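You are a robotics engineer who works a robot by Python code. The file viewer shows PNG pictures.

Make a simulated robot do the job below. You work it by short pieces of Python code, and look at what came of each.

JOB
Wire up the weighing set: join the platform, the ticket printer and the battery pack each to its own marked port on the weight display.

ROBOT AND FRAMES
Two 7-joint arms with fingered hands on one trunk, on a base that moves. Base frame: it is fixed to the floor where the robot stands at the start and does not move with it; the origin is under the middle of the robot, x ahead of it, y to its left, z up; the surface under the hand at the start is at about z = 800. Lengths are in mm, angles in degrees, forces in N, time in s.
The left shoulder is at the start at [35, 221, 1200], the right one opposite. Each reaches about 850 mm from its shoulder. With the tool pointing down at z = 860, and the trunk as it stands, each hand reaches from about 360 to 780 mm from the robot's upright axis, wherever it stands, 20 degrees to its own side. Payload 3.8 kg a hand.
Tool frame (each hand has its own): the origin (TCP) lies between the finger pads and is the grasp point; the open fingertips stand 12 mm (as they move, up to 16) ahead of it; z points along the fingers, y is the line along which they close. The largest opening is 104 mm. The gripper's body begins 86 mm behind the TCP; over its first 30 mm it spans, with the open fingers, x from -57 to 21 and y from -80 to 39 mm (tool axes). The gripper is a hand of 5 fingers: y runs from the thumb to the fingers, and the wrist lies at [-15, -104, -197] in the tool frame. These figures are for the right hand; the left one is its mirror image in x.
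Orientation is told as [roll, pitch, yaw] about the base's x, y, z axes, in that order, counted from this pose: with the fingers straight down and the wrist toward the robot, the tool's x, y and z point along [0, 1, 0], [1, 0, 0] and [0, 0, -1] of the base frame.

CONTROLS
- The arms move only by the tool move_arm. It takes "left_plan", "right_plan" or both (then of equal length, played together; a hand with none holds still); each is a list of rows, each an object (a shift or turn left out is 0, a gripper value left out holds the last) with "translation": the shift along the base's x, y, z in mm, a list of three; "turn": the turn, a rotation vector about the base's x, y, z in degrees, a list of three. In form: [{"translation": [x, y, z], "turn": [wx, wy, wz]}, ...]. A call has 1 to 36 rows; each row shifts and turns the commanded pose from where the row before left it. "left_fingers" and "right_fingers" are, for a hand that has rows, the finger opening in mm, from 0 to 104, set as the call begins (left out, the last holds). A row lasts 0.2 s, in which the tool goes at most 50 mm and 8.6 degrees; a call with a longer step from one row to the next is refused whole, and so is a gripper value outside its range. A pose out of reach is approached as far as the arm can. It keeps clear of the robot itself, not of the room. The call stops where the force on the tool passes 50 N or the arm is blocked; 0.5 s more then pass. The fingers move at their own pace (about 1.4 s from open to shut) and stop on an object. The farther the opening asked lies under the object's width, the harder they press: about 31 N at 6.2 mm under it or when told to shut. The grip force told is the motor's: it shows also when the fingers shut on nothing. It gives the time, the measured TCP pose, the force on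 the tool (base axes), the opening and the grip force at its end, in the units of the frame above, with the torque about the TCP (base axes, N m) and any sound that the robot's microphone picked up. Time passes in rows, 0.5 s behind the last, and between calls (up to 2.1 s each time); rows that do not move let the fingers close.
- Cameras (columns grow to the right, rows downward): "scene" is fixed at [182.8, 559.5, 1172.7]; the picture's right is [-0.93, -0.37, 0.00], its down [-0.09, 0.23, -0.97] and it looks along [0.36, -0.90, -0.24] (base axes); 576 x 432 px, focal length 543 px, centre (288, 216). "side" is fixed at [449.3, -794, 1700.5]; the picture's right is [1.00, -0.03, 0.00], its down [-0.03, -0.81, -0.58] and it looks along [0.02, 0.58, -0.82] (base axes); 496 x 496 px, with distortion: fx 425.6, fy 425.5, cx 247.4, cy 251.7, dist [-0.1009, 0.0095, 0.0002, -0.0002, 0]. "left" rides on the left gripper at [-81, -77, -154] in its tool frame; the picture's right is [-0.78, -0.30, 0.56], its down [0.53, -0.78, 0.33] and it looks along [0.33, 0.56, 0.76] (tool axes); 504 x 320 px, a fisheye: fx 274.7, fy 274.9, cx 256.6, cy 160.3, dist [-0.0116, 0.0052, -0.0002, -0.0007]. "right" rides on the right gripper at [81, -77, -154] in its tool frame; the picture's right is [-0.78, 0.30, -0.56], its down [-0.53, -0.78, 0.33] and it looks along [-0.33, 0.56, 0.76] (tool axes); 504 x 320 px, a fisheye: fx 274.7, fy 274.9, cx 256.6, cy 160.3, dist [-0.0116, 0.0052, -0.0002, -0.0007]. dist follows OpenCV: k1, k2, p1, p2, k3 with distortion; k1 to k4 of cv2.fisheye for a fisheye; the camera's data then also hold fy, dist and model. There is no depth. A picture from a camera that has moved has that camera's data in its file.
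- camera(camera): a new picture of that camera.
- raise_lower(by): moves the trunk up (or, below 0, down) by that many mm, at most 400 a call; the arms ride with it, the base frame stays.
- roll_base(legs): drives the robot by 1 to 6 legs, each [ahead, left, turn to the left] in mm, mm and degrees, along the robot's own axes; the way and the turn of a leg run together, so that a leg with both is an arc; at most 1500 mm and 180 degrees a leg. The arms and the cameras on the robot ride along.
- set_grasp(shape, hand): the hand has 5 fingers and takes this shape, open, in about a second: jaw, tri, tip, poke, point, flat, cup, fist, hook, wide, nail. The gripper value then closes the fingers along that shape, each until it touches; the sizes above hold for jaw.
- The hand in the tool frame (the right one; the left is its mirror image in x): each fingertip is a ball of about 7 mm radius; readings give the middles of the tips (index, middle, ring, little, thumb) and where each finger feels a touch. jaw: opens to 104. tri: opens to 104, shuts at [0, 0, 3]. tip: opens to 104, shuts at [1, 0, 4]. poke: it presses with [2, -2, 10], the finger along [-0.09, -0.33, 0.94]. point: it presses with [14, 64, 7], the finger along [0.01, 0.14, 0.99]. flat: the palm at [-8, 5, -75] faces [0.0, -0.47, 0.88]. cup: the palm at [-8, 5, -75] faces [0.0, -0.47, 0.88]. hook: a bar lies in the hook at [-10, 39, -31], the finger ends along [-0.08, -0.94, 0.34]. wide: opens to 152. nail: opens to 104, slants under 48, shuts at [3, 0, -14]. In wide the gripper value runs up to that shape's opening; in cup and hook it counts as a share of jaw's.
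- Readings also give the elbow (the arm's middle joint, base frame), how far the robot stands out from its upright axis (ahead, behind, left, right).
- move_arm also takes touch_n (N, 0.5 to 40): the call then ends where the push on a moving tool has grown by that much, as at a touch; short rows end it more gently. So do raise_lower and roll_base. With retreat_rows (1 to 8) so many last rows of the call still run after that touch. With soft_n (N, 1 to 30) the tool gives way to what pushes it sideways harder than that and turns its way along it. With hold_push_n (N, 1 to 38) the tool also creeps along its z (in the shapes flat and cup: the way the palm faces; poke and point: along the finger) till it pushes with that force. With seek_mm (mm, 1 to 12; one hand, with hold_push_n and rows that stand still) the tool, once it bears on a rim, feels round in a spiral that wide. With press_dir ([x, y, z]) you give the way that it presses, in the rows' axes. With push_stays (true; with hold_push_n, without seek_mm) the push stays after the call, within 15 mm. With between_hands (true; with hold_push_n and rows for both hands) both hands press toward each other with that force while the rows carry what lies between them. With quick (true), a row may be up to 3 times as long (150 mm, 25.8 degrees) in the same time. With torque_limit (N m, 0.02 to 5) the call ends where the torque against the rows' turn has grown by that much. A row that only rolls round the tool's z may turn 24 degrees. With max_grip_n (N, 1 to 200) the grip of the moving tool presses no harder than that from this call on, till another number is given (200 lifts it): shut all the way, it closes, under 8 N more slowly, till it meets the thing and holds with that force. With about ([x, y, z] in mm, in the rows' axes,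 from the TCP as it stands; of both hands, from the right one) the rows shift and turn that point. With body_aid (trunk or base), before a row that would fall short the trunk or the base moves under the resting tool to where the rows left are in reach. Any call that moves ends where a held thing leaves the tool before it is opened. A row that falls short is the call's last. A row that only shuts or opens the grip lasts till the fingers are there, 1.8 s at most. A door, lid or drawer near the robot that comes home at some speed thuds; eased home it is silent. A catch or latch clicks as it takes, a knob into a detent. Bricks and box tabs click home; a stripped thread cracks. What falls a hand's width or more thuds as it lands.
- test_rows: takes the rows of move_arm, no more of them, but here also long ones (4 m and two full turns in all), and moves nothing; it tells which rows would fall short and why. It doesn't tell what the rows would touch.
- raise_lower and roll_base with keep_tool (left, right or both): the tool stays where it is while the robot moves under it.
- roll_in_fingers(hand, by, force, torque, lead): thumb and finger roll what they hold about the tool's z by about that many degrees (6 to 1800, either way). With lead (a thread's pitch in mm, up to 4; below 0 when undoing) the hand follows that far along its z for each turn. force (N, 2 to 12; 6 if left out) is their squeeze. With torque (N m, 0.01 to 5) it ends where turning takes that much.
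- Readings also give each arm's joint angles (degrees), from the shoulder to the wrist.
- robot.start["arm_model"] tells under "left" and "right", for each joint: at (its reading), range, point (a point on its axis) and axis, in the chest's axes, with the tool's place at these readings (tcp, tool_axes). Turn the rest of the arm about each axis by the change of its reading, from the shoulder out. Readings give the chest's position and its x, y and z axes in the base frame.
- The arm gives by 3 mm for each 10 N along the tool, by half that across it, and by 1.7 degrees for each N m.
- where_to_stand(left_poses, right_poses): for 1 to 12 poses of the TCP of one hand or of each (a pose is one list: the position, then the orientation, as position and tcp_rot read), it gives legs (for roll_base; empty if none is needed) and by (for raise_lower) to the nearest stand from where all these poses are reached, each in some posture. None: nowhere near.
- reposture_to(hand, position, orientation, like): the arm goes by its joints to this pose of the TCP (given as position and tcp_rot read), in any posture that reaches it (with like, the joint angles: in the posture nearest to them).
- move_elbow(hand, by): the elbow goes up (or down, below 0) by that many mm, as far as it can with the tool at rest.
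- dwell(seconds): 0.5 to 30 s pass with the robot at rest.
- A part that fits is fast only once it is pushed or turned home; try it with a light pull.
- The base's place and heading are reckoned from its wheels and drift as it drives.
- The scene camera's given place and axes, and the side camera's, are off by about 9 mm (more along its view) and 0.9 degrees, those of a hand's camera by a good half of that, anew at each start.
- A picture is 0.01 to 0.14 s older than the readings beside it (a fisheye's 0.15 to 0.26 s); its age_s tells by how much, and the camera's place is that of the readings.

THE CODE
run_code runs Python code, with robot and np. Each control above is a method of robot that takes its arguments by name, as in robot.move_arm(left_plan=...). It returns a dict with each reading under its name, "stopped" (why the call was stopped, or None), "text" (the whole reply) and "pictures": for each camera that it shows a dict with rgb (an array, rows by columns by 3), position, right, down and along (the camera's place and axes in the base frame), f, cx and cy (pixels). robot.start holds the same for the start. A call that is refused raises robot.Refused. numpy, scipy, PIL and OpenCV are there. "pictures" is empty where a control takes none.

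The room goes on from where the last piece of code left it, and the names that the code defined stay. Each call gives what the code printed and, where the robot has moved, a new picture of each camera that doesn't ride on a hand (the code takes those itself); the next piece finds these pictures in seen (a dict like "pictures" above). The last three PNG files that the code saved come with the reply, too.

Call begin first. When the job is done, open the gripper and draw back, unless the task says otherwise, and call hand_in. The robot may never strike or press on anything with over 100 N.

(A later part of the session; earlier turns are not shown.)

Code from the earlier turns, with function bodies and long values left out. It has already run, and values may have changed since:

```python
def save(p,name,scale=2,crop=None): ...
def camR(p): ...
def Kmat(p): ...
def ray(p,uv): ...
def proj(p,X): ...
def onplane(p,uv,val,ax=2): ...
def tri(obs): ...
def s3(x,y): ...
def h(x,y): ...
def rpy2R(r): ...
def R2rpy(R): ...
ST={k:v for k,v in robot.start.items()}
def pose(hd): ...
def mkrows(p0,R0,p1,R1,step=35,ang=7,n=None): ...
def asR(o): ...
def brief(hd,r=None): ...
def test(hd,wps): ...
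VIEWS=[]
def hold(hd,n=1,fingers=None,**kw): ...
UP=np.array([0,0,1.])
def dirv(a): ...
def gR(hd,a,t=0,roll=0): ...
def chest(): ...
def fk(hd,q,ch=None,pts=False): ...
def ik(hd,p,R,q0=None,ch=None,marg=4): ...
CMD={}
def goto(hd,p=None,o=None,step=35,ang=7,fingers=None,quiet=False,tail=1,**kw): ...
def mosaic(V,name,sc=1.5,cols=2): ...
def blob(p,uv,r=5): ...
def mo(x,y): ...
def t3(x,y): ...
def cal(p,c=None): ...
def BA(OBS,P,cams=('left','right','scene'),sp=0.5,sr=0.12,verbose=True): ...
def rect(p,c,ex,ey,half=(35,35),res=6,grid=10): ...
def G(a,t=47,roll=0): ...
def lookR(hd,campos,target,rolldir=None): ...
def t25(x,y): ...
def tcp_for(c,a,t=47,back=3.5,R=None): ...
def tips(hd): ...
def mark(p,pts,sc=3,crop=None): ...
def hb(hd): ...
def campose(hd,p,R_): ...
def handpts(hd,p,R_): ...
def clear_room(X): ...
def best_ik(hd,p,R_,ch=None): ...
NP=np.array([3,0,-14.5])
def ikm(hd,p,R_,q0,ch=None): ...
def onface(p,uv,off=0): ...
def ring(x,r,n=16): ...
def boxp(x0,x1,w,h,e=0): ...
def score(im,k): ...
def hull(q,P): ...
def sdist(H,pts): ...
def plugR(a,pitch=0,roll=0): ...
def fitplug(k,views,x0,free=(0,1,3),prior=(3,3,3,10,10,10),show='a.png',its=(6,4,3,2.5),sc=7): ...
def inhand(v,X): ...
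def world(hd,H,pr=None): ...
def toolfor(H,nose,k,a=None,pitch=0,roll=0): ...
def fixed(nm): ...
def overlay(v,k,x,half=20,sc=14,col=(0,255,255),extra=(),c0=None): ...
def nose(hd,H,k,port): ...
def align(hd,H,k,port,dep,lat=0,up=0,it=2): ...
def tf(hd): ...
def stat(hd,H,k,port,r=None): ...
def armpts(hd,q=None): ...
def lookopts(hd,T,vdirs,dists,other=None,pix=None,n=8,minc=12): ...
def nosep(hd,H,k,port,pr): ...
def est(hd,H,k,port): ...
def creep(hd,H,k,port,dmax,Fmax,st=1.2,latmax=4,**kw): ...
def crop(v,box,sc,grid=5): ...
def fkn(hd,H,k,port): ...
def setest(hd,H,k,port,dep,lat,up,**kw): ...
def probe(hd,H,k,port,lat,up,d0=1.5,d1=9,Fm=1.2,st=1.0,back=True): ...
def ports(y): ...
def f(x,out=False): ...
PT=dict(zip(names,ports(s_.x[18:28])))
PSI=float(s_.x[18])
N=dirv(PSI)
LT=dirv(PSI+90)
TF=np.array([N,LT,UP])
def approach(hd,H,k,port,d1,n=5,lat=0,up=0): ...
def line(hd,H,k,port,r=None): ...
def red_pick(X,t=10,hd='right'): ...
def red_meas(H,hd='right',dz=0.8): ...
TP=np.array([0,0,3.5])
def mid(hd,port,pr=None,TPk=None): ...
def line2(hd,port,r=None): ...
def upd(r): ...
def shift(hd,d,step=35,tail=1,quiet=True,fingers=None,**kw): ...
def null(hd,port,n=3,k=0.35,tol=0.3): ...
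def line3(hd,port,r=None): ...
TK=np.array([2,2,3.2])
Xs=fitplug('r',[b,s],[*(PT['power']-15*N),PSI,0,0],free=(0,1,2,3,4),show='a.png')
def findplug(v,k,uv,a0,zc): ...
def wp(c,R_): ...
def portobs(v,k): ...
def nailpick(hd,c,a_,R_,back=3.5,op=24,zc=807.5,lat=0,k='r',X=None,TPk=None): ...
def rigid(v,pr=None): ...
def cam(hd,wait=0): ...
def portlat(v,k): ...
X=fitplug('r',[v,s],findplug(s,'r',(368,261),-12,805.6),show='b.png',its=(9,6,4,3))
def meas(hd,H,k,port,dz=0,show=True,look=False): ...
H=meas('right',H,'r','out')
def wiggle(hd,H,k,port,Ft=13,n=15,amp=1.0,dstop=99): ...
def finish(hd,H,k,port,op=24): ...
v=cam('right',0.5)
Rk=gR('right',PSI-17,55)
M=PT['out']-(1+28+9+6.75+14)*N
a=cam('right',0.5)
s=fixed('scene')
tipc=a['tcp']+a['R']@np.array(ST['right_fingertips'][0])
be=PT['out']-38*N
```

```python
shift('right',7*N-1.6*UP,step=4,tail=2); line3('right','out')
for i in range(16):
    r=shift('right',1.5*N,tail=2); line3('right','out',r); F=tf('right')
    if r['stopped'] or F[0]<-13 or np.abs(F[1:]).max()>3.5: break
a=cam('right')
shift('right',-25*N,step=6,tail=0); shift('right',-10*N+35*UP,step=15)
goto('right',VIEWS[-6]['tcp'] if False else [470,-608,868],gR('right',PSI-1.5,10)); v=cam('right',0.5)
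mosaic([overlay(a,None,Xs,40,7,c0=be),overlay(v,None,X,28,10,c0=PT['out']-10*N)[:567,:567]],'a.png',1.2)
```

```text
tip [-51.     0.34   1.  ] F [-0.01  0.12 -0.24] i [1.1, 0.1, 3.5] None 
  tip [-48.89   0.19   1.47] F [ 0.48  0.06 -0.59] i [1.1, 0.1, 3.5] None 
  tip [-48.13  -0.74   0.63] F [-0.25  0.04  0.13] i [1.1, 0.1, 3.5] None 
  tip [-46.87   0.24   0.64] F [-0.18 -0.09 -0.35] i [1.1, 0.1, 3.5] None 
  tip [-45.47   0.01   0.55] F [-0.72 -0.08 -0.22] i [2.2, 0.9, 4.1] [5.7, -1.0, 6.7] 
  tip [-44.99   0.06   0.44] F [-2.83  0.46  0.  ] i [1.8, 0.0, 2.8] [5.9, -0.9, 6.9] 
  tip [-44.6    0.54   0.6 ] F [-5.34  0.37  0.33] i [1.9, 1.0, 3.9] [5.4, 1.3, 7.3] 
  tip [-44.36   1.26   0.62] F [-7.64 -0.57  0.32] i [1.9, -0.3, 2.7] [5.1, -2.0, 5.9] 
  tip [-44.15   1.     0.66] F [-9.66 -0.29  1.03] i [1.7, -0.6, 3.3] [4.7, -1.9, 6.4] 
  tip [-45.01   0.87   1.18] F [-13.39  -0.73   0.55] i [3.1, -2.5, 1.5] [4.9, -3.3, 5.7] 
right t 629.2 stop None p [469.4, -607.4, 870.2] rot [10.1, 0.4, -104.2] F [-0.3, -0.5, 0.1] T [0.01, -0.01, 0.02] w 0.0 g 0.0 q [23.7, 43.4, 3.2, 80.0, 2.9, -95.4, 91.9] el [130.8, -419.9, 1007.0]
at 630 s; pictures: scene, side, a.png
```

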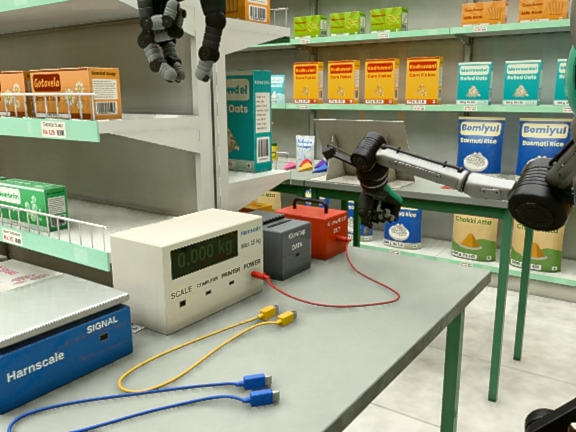

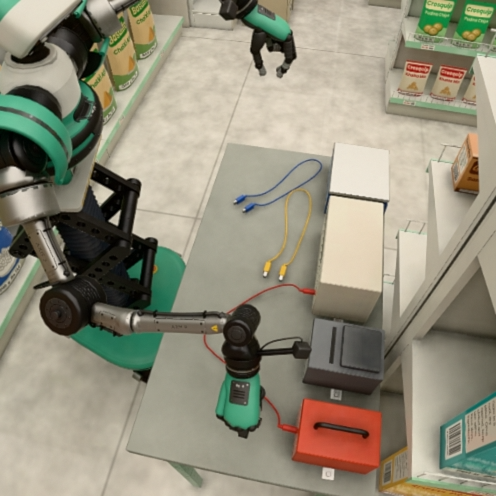

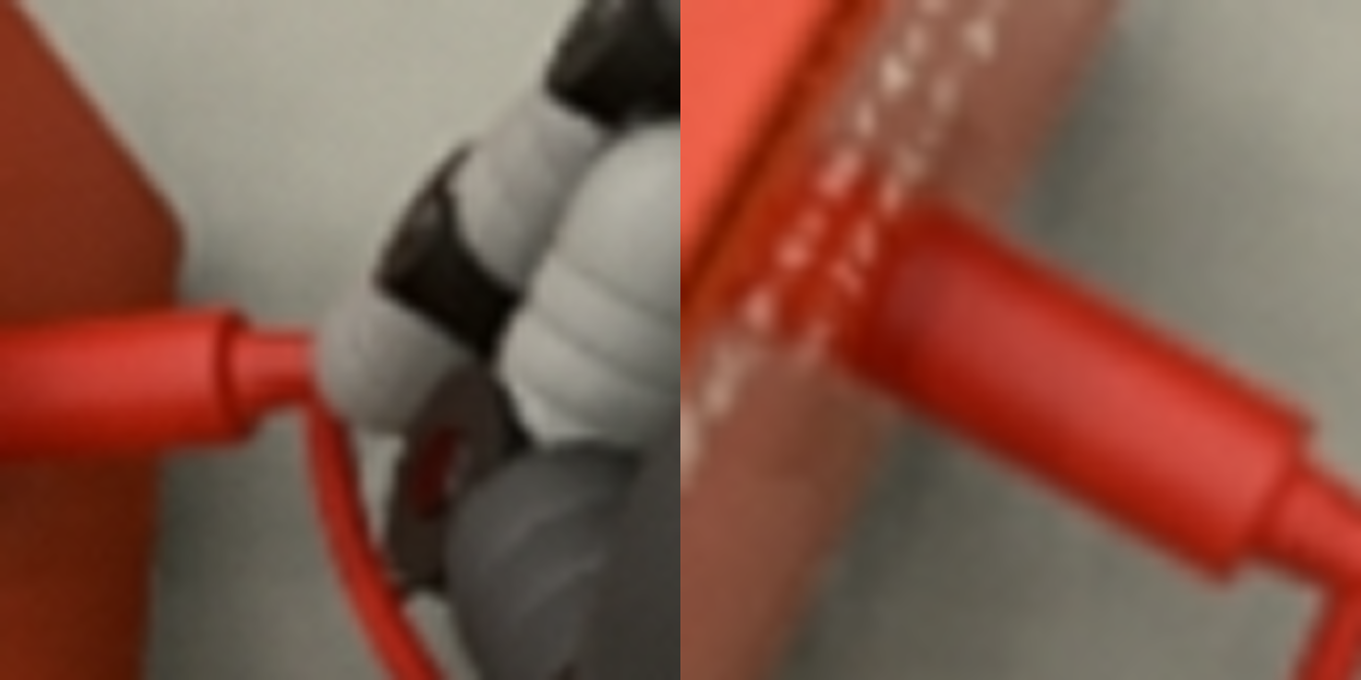

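```python
goto('right',[470,-450,930],[0,-15,-40],quiet=True); goto('right',[520,-270,880],[0,-28,-15]); a=cam('right',0.5); s=fixed('scene')
Y1=fitplug('y',[a,s],[550,-234,808.1,-105,0,90],show='a.png'); Y2=fitplug('y',[a,s],[511,-222,808.1,-107,0,90],show='b.png'); save(a,'c.png',2)
```

```text
right t 634.2 stop None p [520.8, -268.8, 883.0] rot [-0.1, -28.1, -15.1] F [-0.2, -0.4, 0.7] T [-0.02, -0.02, -0.01] w 0.0 g 0.0 q [5.5, 44.5, -22.9, 120.9, -14.4, -60.5, 63.9] el [62.9, -417.2, 983.3]
fit [ 551.19 -234.05  808.1  -107.09    0.     90.  ] bias -0.6 n [62, 58]
fit [ 512.56 -222.13  808.1  -106.88    0.     90.  ] bias -0.54 n [63, 60]
at 635 s; pictures: scene, side, a.png, b.png, c.png
```

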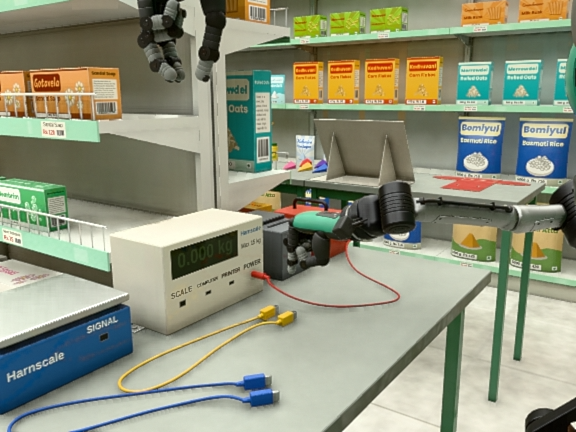

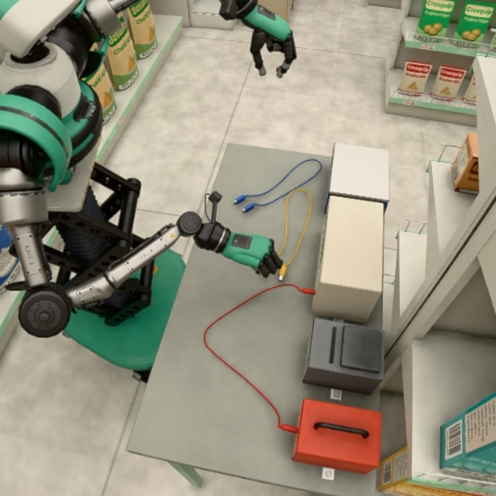

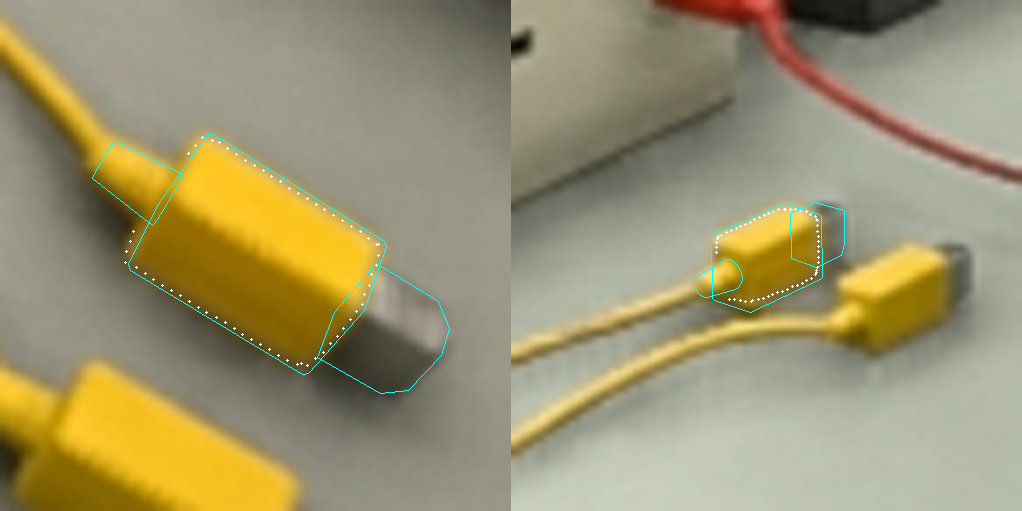

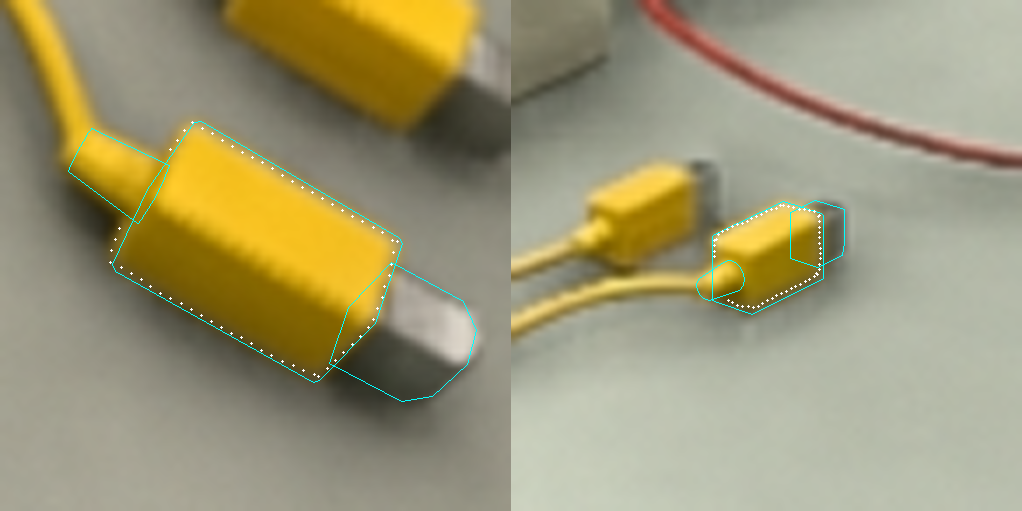

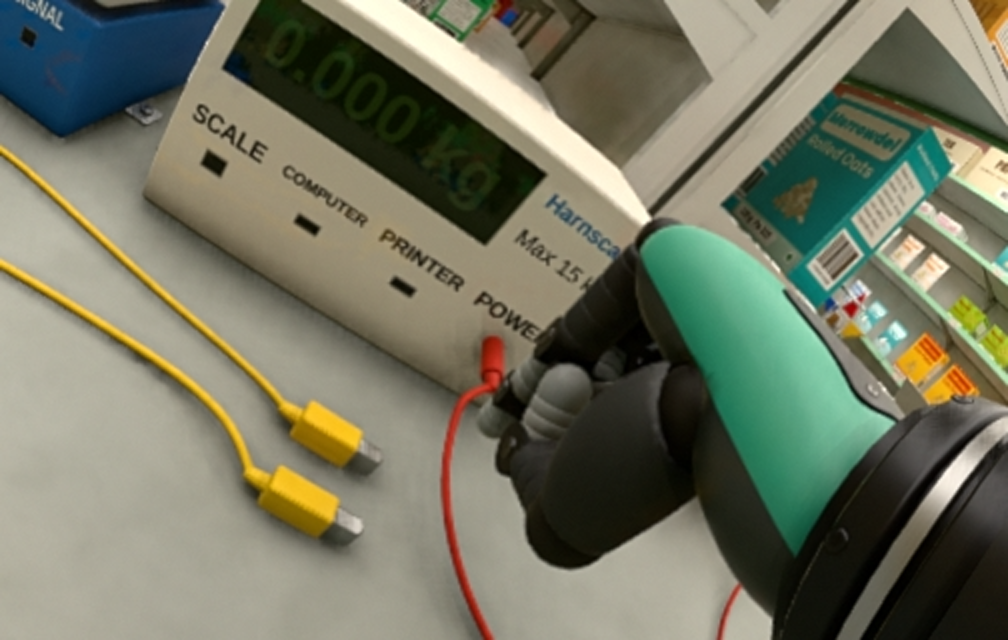

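```python
import inspect,time
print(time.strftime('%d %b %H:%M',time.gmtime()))
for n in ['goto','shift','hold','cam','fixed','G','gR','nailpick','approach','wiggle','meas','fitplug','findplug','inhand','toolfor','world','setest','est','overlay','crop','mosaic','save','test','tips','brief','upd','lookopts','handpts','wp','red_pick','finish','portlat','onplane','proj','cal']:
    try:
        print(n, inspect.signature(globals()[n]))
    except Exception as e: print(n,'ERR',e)
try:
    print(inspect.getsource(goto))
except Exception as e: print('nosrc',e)
s=fixed('scene'); d=fixed('side'); r=cam('right')
save(s['rgb'],'a.png') if False else None
mosaic([s,d,r],'m.png',1,3)
```

```text
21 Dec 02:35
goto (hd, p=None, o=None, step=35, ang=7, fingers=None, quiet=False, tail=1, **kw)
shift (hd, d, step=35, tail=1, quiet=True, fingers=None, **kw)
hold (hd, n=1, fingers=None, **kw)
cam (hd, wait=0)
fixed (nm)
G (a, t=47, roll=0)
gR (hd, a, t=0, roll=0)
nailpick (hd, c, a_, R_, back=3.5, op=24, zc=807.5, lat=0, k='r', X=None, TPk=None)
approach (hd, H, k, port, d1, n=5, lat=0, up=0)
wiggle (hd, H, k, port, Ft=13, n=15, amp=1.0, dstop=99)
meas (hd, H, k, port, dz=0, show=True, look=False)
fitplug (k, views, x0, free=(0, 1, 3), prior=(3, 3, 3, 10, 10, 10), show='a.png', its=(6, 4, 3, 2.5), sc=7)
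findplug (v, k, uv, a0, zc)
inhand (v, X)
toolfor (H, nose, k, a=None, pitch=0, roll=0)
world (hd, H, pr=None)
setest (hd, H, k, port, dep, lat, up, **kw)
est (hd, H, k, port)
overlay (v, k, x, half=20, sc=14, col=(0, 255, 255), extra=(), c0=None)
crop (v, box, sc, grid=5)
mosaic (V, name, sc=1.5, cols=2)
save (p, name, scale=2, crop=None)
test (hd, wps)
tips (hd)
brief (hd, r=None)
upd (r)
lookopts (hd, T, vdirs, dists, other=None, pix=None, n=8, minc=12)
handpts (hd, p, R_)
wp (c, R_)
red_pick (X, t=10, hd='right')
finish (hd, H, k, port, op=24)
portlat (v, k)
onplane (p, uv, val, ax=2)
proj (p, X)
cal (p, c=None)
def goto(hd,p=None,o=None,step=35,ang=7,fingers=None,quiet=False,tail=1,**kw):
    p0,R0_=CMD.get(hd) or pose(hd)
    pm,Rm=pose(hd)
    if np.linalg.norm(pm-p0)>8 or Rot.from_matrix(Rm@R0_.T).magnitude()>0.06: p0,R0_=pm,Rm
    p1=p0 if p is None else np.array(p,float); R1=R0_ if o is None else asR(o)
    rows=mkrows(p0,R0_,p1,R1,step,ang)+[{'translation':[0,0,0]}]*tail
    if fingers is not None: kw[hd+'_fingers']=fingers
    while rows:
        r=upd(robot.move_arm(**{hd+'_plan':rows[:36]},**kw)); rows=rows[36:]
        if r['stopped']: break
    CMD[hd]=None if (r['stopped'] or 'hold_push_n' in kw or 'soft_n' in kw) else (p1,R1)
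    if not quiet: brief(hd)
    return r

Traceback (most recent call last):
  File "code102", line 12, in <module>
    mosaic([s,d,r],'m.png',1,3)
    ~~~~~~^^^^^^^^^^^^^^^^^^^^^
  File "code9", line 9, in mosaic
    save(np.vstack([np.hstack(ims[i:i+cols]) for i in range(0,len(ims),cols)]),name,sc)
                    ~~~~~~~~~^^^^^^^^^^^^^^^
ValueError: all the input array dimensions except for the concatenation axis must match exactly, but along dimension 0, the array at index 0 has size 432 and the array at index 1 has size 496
at 635 s; pictures: none, as the robot has not moved
```

```python
save(s['rgb'],'s.png',2); save(d['rgb'],'d.png',2); save(r['rgb'],'r.png',2)
```

```text
at 635 s; pictures: s.png, d.png, r.png
```

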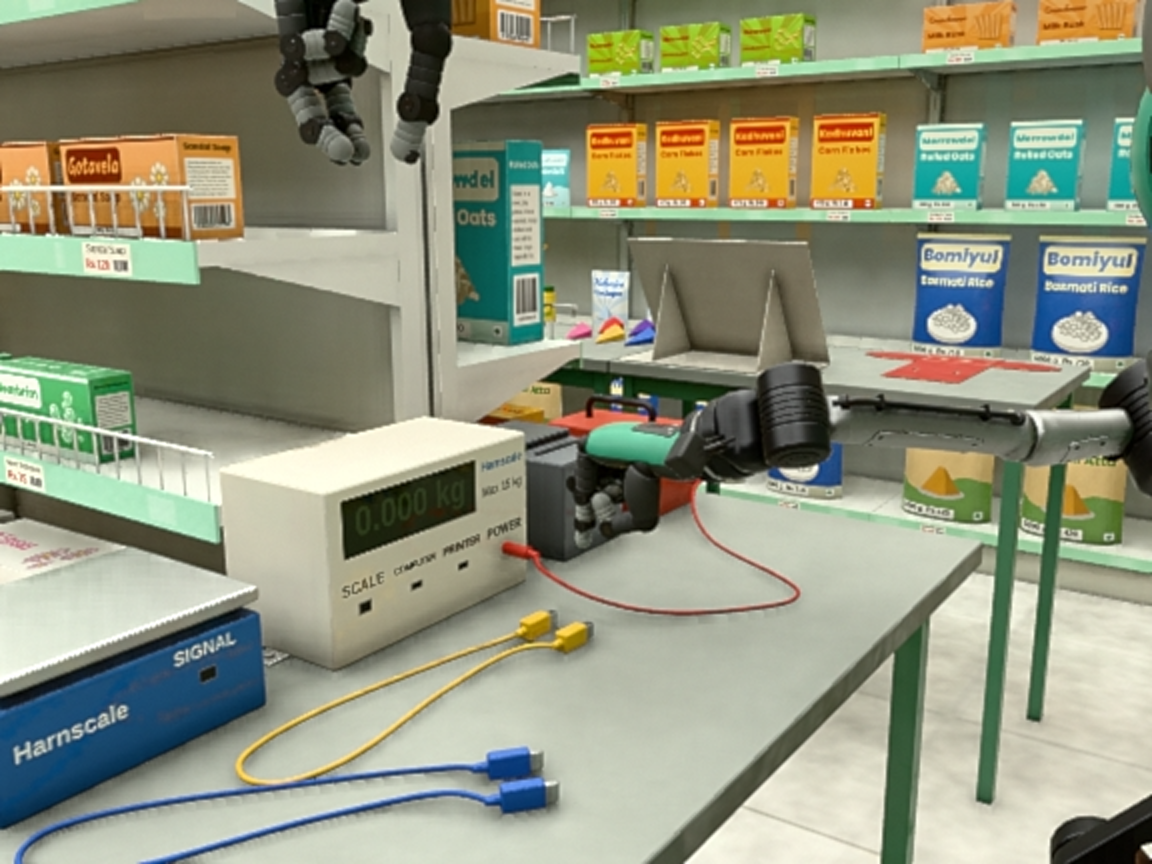

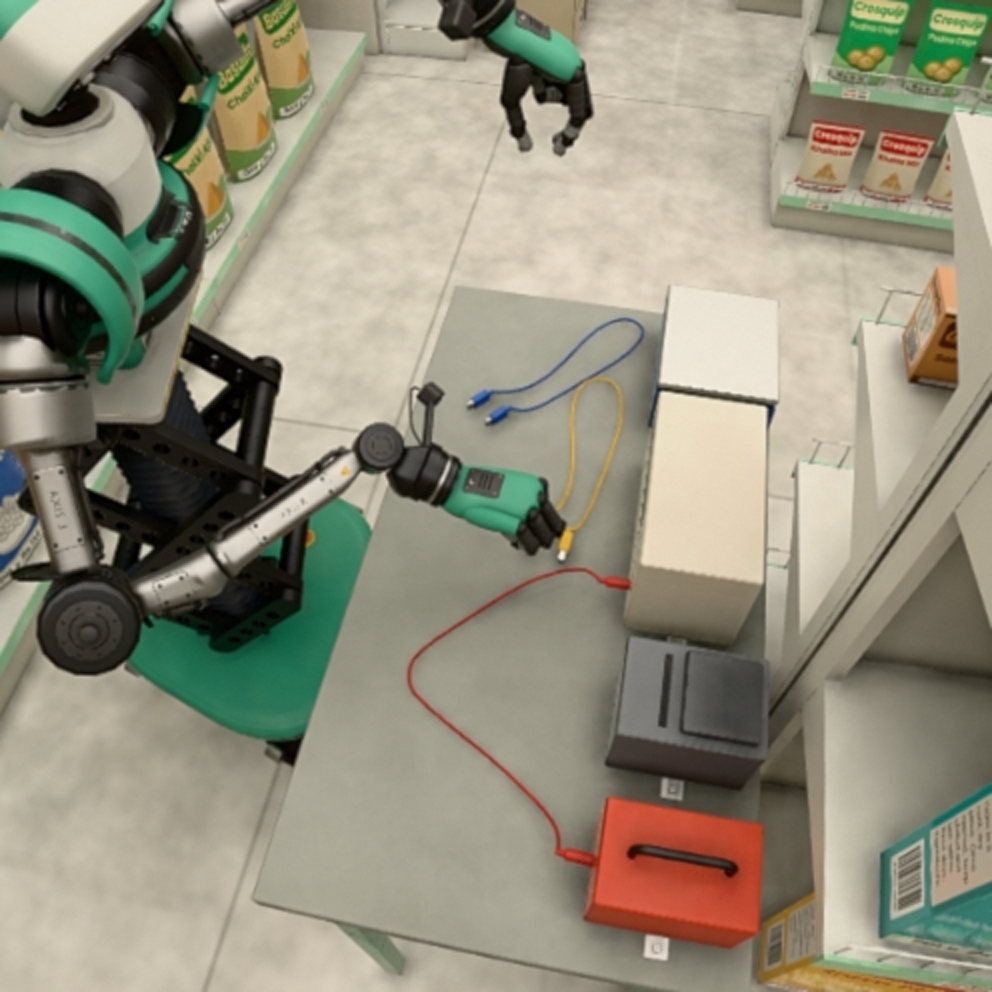

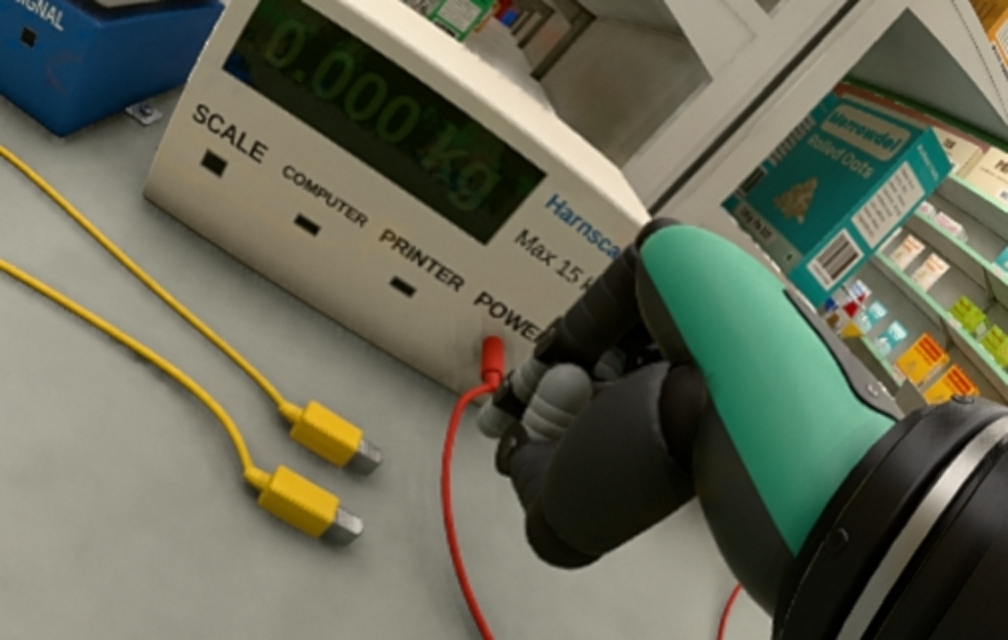

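```python
print(tips('right')); print(ST['right_fingertips']); print(TK,TP,NP)
```

```text
[[ 519.86 -265.68  880.09]
 [ 494.23 -270.42  923.1 ]
 [ 482.97 -284.06  927.93]
 [ 475.53 -295.51  933.08]
 [ 499.44 -256.09  917.43]]
[[2.8, -2.8, 1.8], [-8.5, -3.3, -47.2], [-24.6, -7.5, -54.9], [-37.6, -8.8, -61.4], [6.7, -4.8, -41.6]]
[2.  2.  3.2] [0.  0.  3.5] [  3.    0.  -14.5]
at 635 s; pictures: none, as the robot has not moved
```

```python
BK=np.array([2.8,-2.8,1.8])
Rk=asR([0,-28,-15])
Y1=fitplug('y',[r,s],[551.2,-234.1,807.9,-107,0,90],free=(0,1,3),show=None)
Y2=fitplug('y',[r,s],[512.6,-222.1,807.9,-107,0,90],free=(0,1,3),show=None)
def tipover(X,sgn,w=12.6,h=16.4,Rk=Rk,hd='right',BK=BK,L=17,rise=8):
    u=dirv(X[3]+90*sgn); b=np.array([X[0],X[1],799.6+h-2.8])-(w/2+6.75+3.5)*u
    goto(hd,b+[0,0,25]-Rk@BK,Rk,step=15,tail=2,quiet=True)
    r=goto(hd,b-Rk@BK,Rk,step=4,touch_n=2,tail=1,quiet=True); print(tips(hd)[0],b,r['stopped'])
    if r['stopped']: return
    shift(hd,3*u,step=2,tail=0,touch_n=3)
    r=shift(hd,L*u+rise*UP,step=2,tail=1,touch_n=3); print(tips(hd)[0],r['stopped'])
    shift(hd,25*UP,step=10,tail=2)
CMD['right']=None
tipover(Y1,+1)
r=cam('right',0.5); s=fixed('scene'); save(r,'r.png',2); save(s,'s.png',5,(200,270,340,360))
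```

```text
fit [ 551.33 -234.15  807.9  -106.97    0.     90.  ] bias -0.57 n [62, 57]
fit [ 512.67 -222.24  807.9  -106.9     0.     90.  ] bias -0.53 n [63, 60]
[ 535.36 -229.86  810.71] [ 535.5  -229.32  813.2 ] None
[ 553.25 -234.06  819.32] None
at 643 s; pictures: scene, side, r.png, s.png
```

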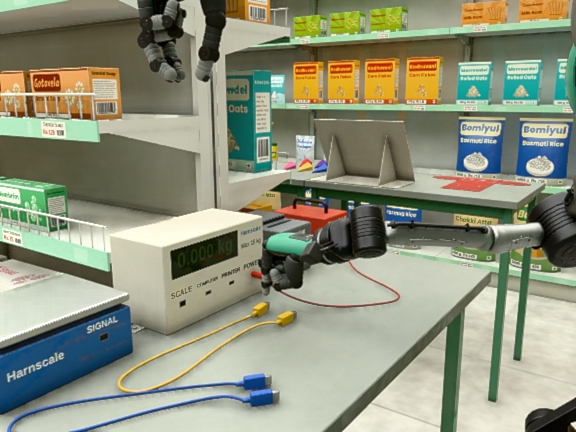

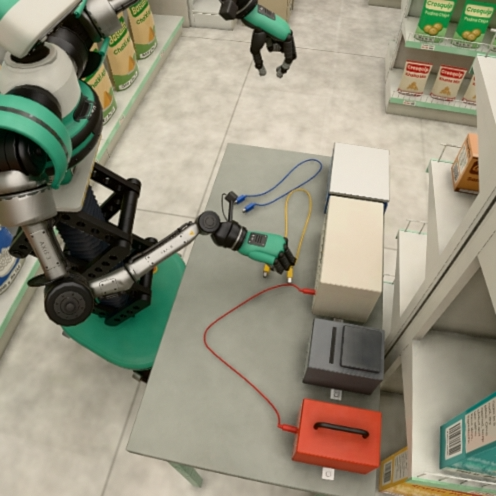

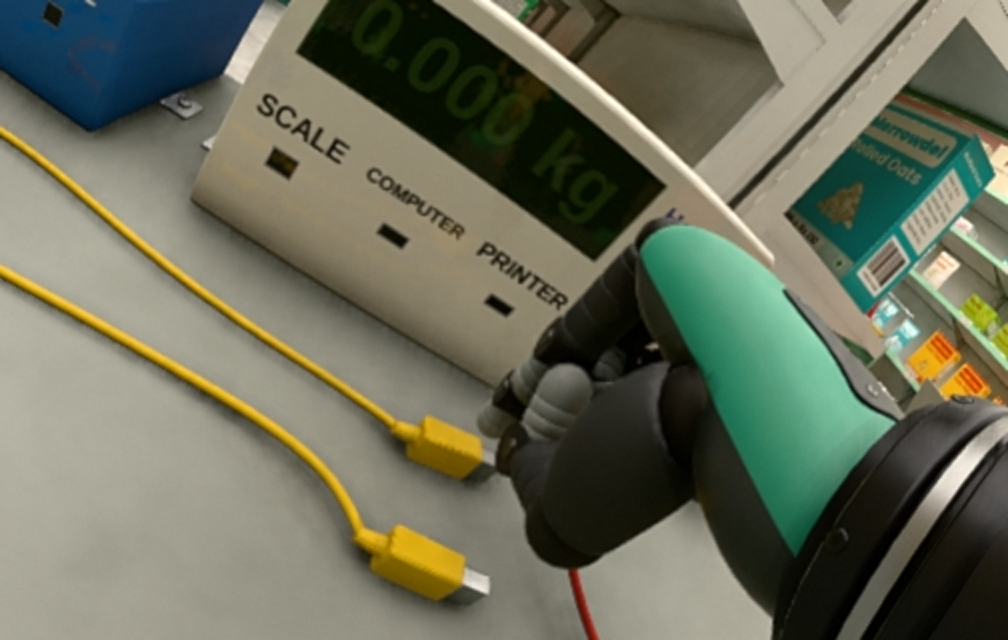

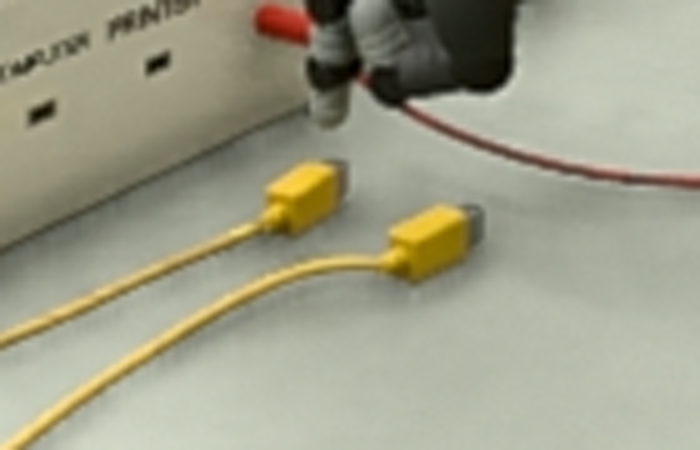

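```python
x0=findplug(r,'y',(223,224),-107,807.9); x0[5]=90; print(x0)
Y1=fitplug('y',[r,s],x0,free=(0,1,2,3,5),prior=(3,3,2,10,10,30),show='a.png')
```

```text
[np.float64(568.8203206189106), np.float64(-242.91640342507787), np.float64(807.9), -107, 0, 90]
fit [ 567.95 -241.3   808.66  -97.09    0.     89.11] bias -0.59 n [62, 58]
at 643 s; pictures: a.png
```

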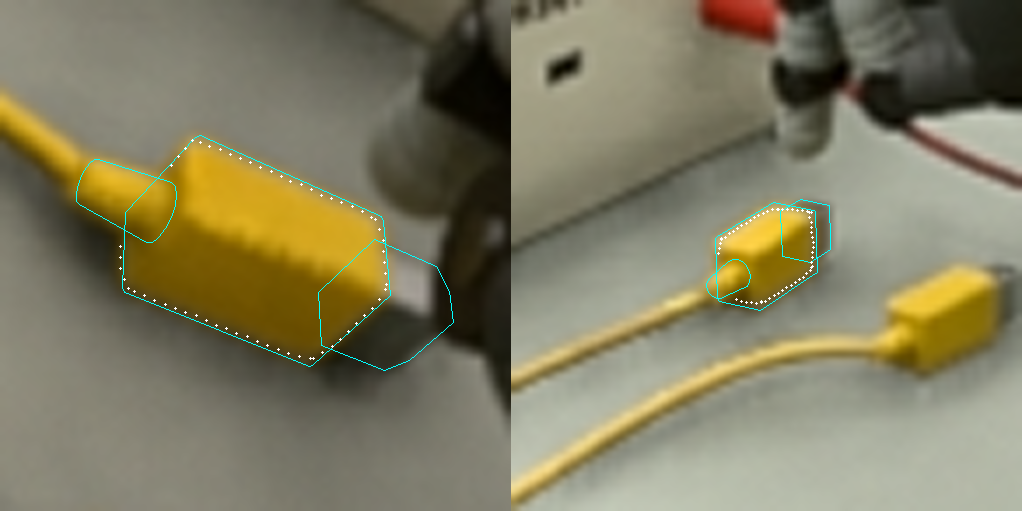

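```python
def rollover(X,sgn,w=12.6,h=16.4,e=3.5,Rk=Rk,hd='right',BK=BK,thmax=66,pre=0.3,back=0):
    u=dirv(X[3]+90*sgn); b=np.array([X[0],X[1],799.6+h+6.75])+(w/2-e)*u-back*dirv(X[3])
    goto(hd,b+[0,0,14]-Rk@BK,Rk,step=12,tail=2,quiet=True)
    e1=(pose(hd)[0]+fk(hd,ST[hd+'_joint angles'])[0])/2-CMD[hd][0]
    shift(hd,-9*UP,step=4,tail=2,touch_n=2)
    e2=(pose(hd)[0]+fk(hd,ST[hd+'_joint angles'])[0])/2-CMD[hd][0]; ee=(e1+e2)/2; print('off',e1,e2); shift(hd,[-ee[0],-ee[1],0],tail=1)
    for i in range(12):
        r=shift(hd,-(1.0 if i<3 else 0.7)*UP,tail=3); F=np.array(ST[hd+'_mean force']); print(tips(hd)[0],F)
        if F[2]>1.3: break
    else: print('no touch'); return
    rb=6.75; Hh=h+rb; P=lambda th:np.array([(-e-rb*th)*np.cos(th)+Hh*np.sin(th),(e+rb*th)*np.sin(th)+Hh*np.cos(th)])
    ths=np.radians(np.linspace(0,thmax,7)); cur=P(0)
    for th in ths[1:]:
        t=P(th)-[0,pre]; d=t-cur; cur=t
        r=shift(hd,d[0]*u+d[1]*UP,step=2,tail=2,touch_n=6); print(round(np.degrees(th)),tips(hd)[0],ST[hd+'_mean force'] if hd+'_mean force' in ST else '',r['stopped'])
        if r['stopped']: break
rollover(Y1,+1)
r1=cam('right',0.5); s1=fixed('scene')
shift('right',25*UP,step=8,tail=2)
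r=cam('right',0.5); s=fixed('scene'); mosaic([overlay(v,None,Y1,40,7) for v in (r1,s1,r,s)],'a.png',1)
```

```text
off [-0.87 -0.92 -1.38] [-0.22  0.93 -1.06]
[ 572.06 -241.46  824.41] [0.63 0.14 0.1 ]
[ 570.56 -240.96  824.71] [ 0.08 -0.1  -0.03]
[ 574.25 -242.69  823.73] [-0.09 -0.04  0.17]
[ 574.45 -242.89  823.73] [-0.01  0.01  0.16]
[ 572.   -242.83  821.19] [-0.17  0.36  1.25]
[ 575.43 -242.66  823.  ] [ 0.28 -0.52  2.  ]
11 [ 575.65 -242.28  822.25] [0.11, -0.48, 2.1] None
22 [ 581.54 -244.24  822.26] [-0.17, 0.29, 0.47] None
33 [ 582.32 -243.67  822.01] [0.06, 0.03, 0.8] None
44 [ 587.3  -245.59  821.26] [0.16, 0.11, -0.48] None
55 [ 589.99 -244.88  819.05] [0.31, 0.04, -0.06] None
66 [ 594.6  -245.19  818.46] [-0.24, -0.14, -0.56] None
at 662 s; pictures: scene, side, a.png
```

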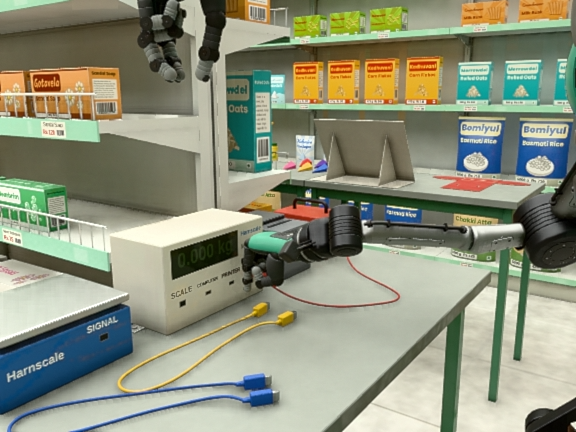

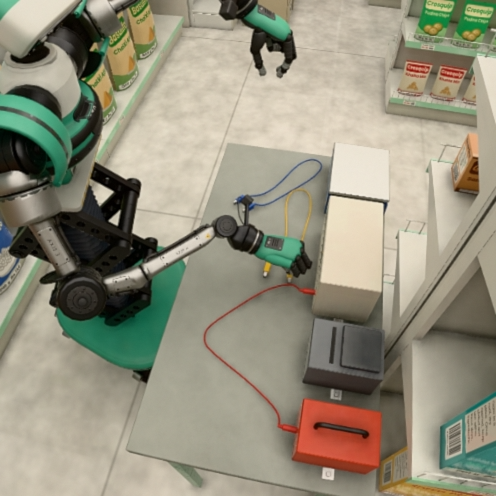

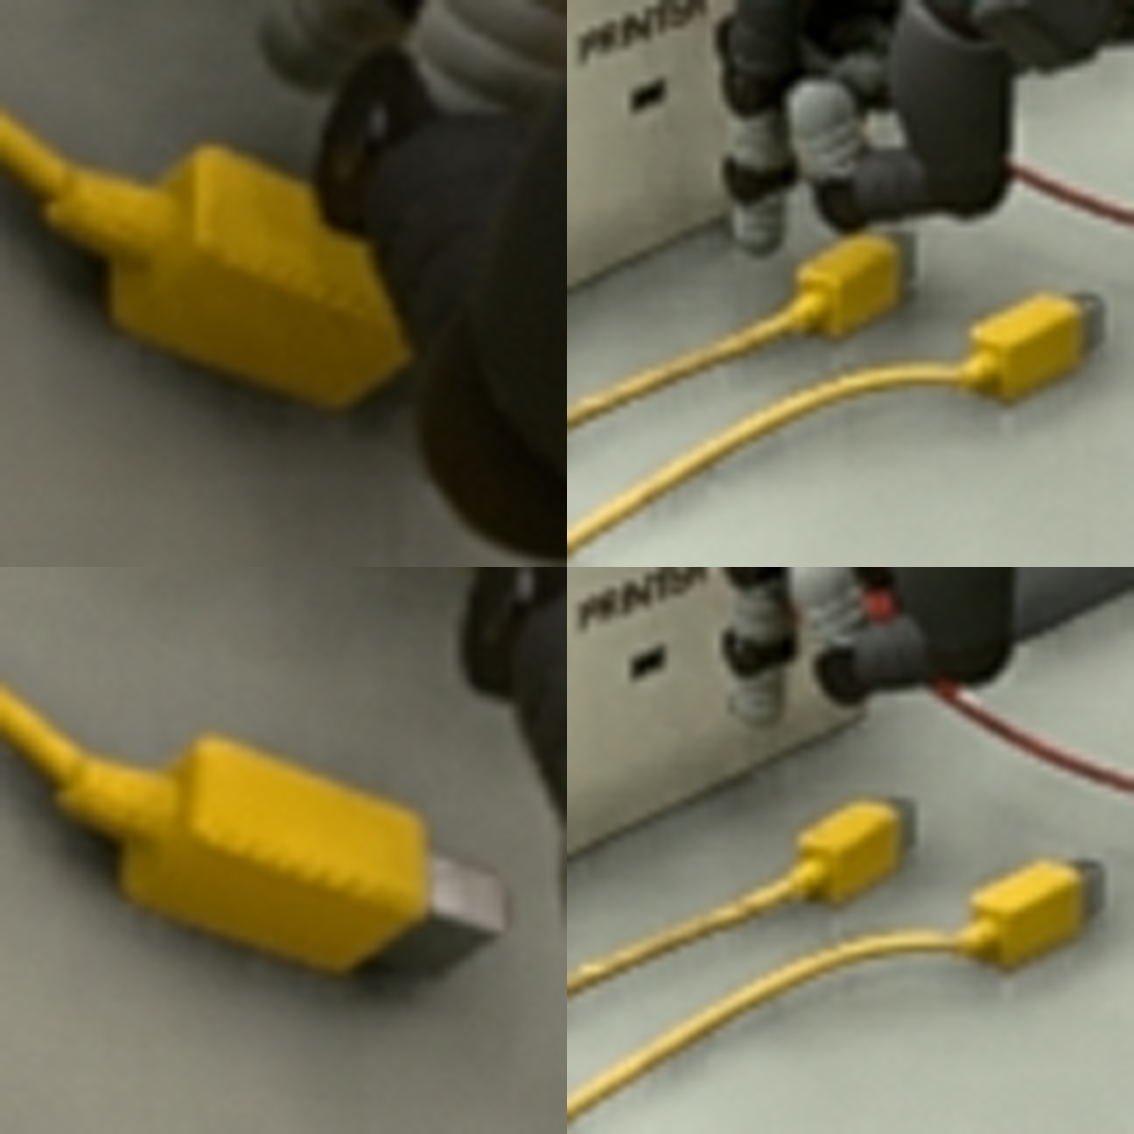

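```python
Y1=fitplug('y',[r,s],Y1*[1,1,0,1,0,0]+[0,0,807.9,0,0,90],free=(0,1,3),show=None)
hd='right'; X=Y1; u=dirv(X[3]+90); b=np.array([X[0],X[1],799.6+16.4+6.75])+1.0*u
goto(hd,b+[0,0,14]-Rk@BK,Rk,step=12,tail=2,quiet=True)
E=[]
for i in range(4):
    shift(hd,-2.8*UP,tail=2); E+= [pose(hd)[0]-CMD[hd][0],fk(hd,ST[hd+'_joint angles'])[0]-CMD[hd][0]]
E=np.array(E); print(E[0::2].mean(0),E[1::2].mean(0)); ee=E.mean(0); shift(hd,[-ee[0],-ee[1],0],tail=1)
fb=lambda hd='right':(lambda p,R_:p+R_@np.array(ST[hd+'_fingertips'][0]))(*fk(hd,ST[hd+'_joint angles']))
for i in range(10):
    r=shift(hd,-0.7*UP,tail=3); F=np.array(ST[hd+'_mean force']); print(fb(),F)
    if F[2]>1.6: break
PV=[(cam('right'),fixed('scene'))]
for i in range(3):
    r=shift(hd,3*u+np.clip((F[2]-2.2)*0.35,-1,0.5)*UP,step=1.5,tail=3); F=np.array(ST[hd+'_mean force']); print(fb(),F); PV.append((cam('right'),fixed('scene')))
mosaic([overlay(v[0],None,Y1,40,5) for v in PV]+[overlay(v[1],None,Y1,22,9) for v in PV],'a.png',1,len(PV))
```

```text
fit [ 567.38 -240.57  807.9   -98.89    0.     90.  ] bias -0.53 n [62, 58]
[ 0.49 -0.28 -2.05] [-1.19  0.2  -1.46]
[ 570.84 -242.57  823.51] [-0.13 -0.23 -0.07]
[ 572.1  -242.21  822.56] [ 0.23 -0.3   1.99]
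[ 574.5  -241.89  823.21] [0.32 0.27 1.14]
[ 577.06 -242.93  823.33] [ 0.07 -0.13  1.47]
[ 579.52 -243.07  822.12] [0.22 0.13 1.73]
at 673 s; pictures: scene, side, a.png
```

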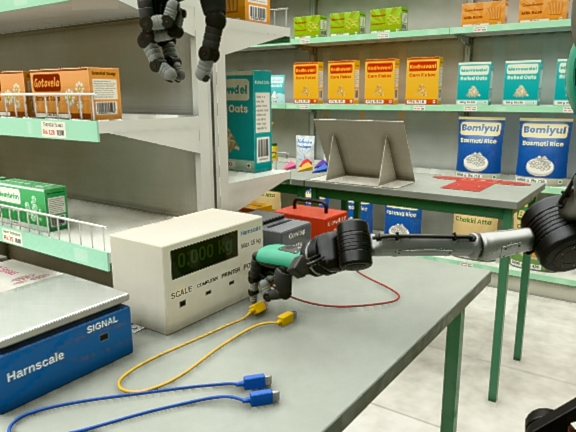

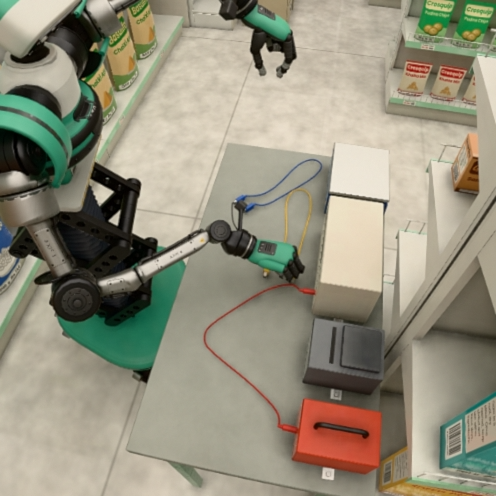

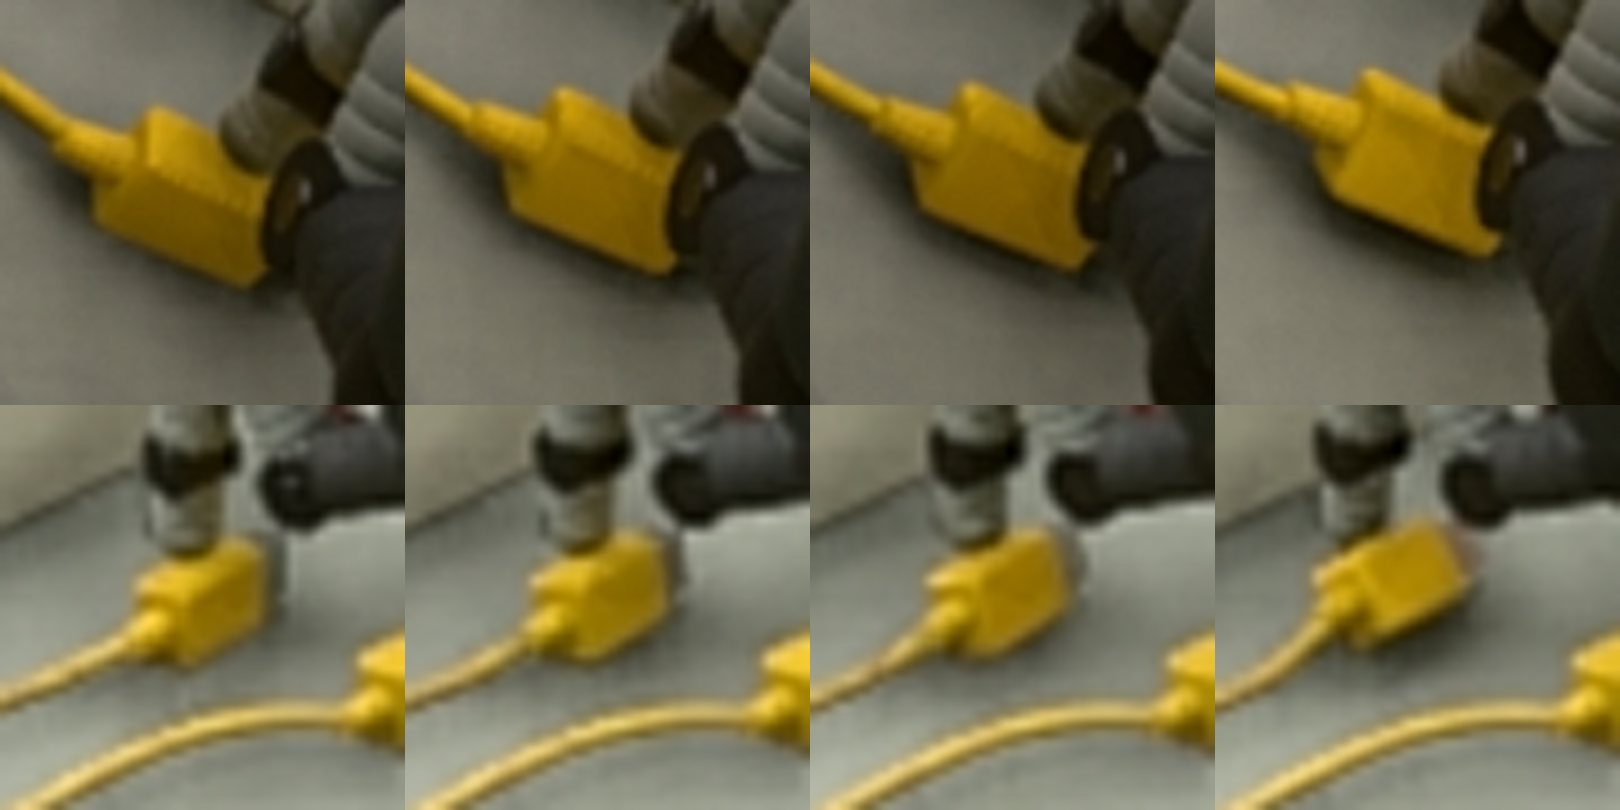

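```python
PV=[]
for i,dz in enumerate([-0.6,-1.0,-1.3,-1.6]):
    r=shift(hd,2.5*u+(dz+np.clip((F[2]-2.2)*0.35,-1,0.5))*UP,step=1.5,tail=3); F=np.array(ST[hd+'_mean force']); print(fb(),F); PV.append((cam('right'),fixed('scene')))
    if F[2]<0.5: break
mosaic([overlay(v[0],None,Y1,40,5) for v in PV]+[overlay(v[1],None,Y1,22,9) for v in PV],'a.png',1,len(PV))
```

```text
[ 583.62 -243.4   822.53] [ 0.34 -0.34  0.85]
[ 584.89 -244.    818.68] [0.59 0.27 0.98]
[ 587.31 -246.63  818.34] [-0.15  0.07 -0.25]
at 678 s; pictures: scene, side, a.png
```

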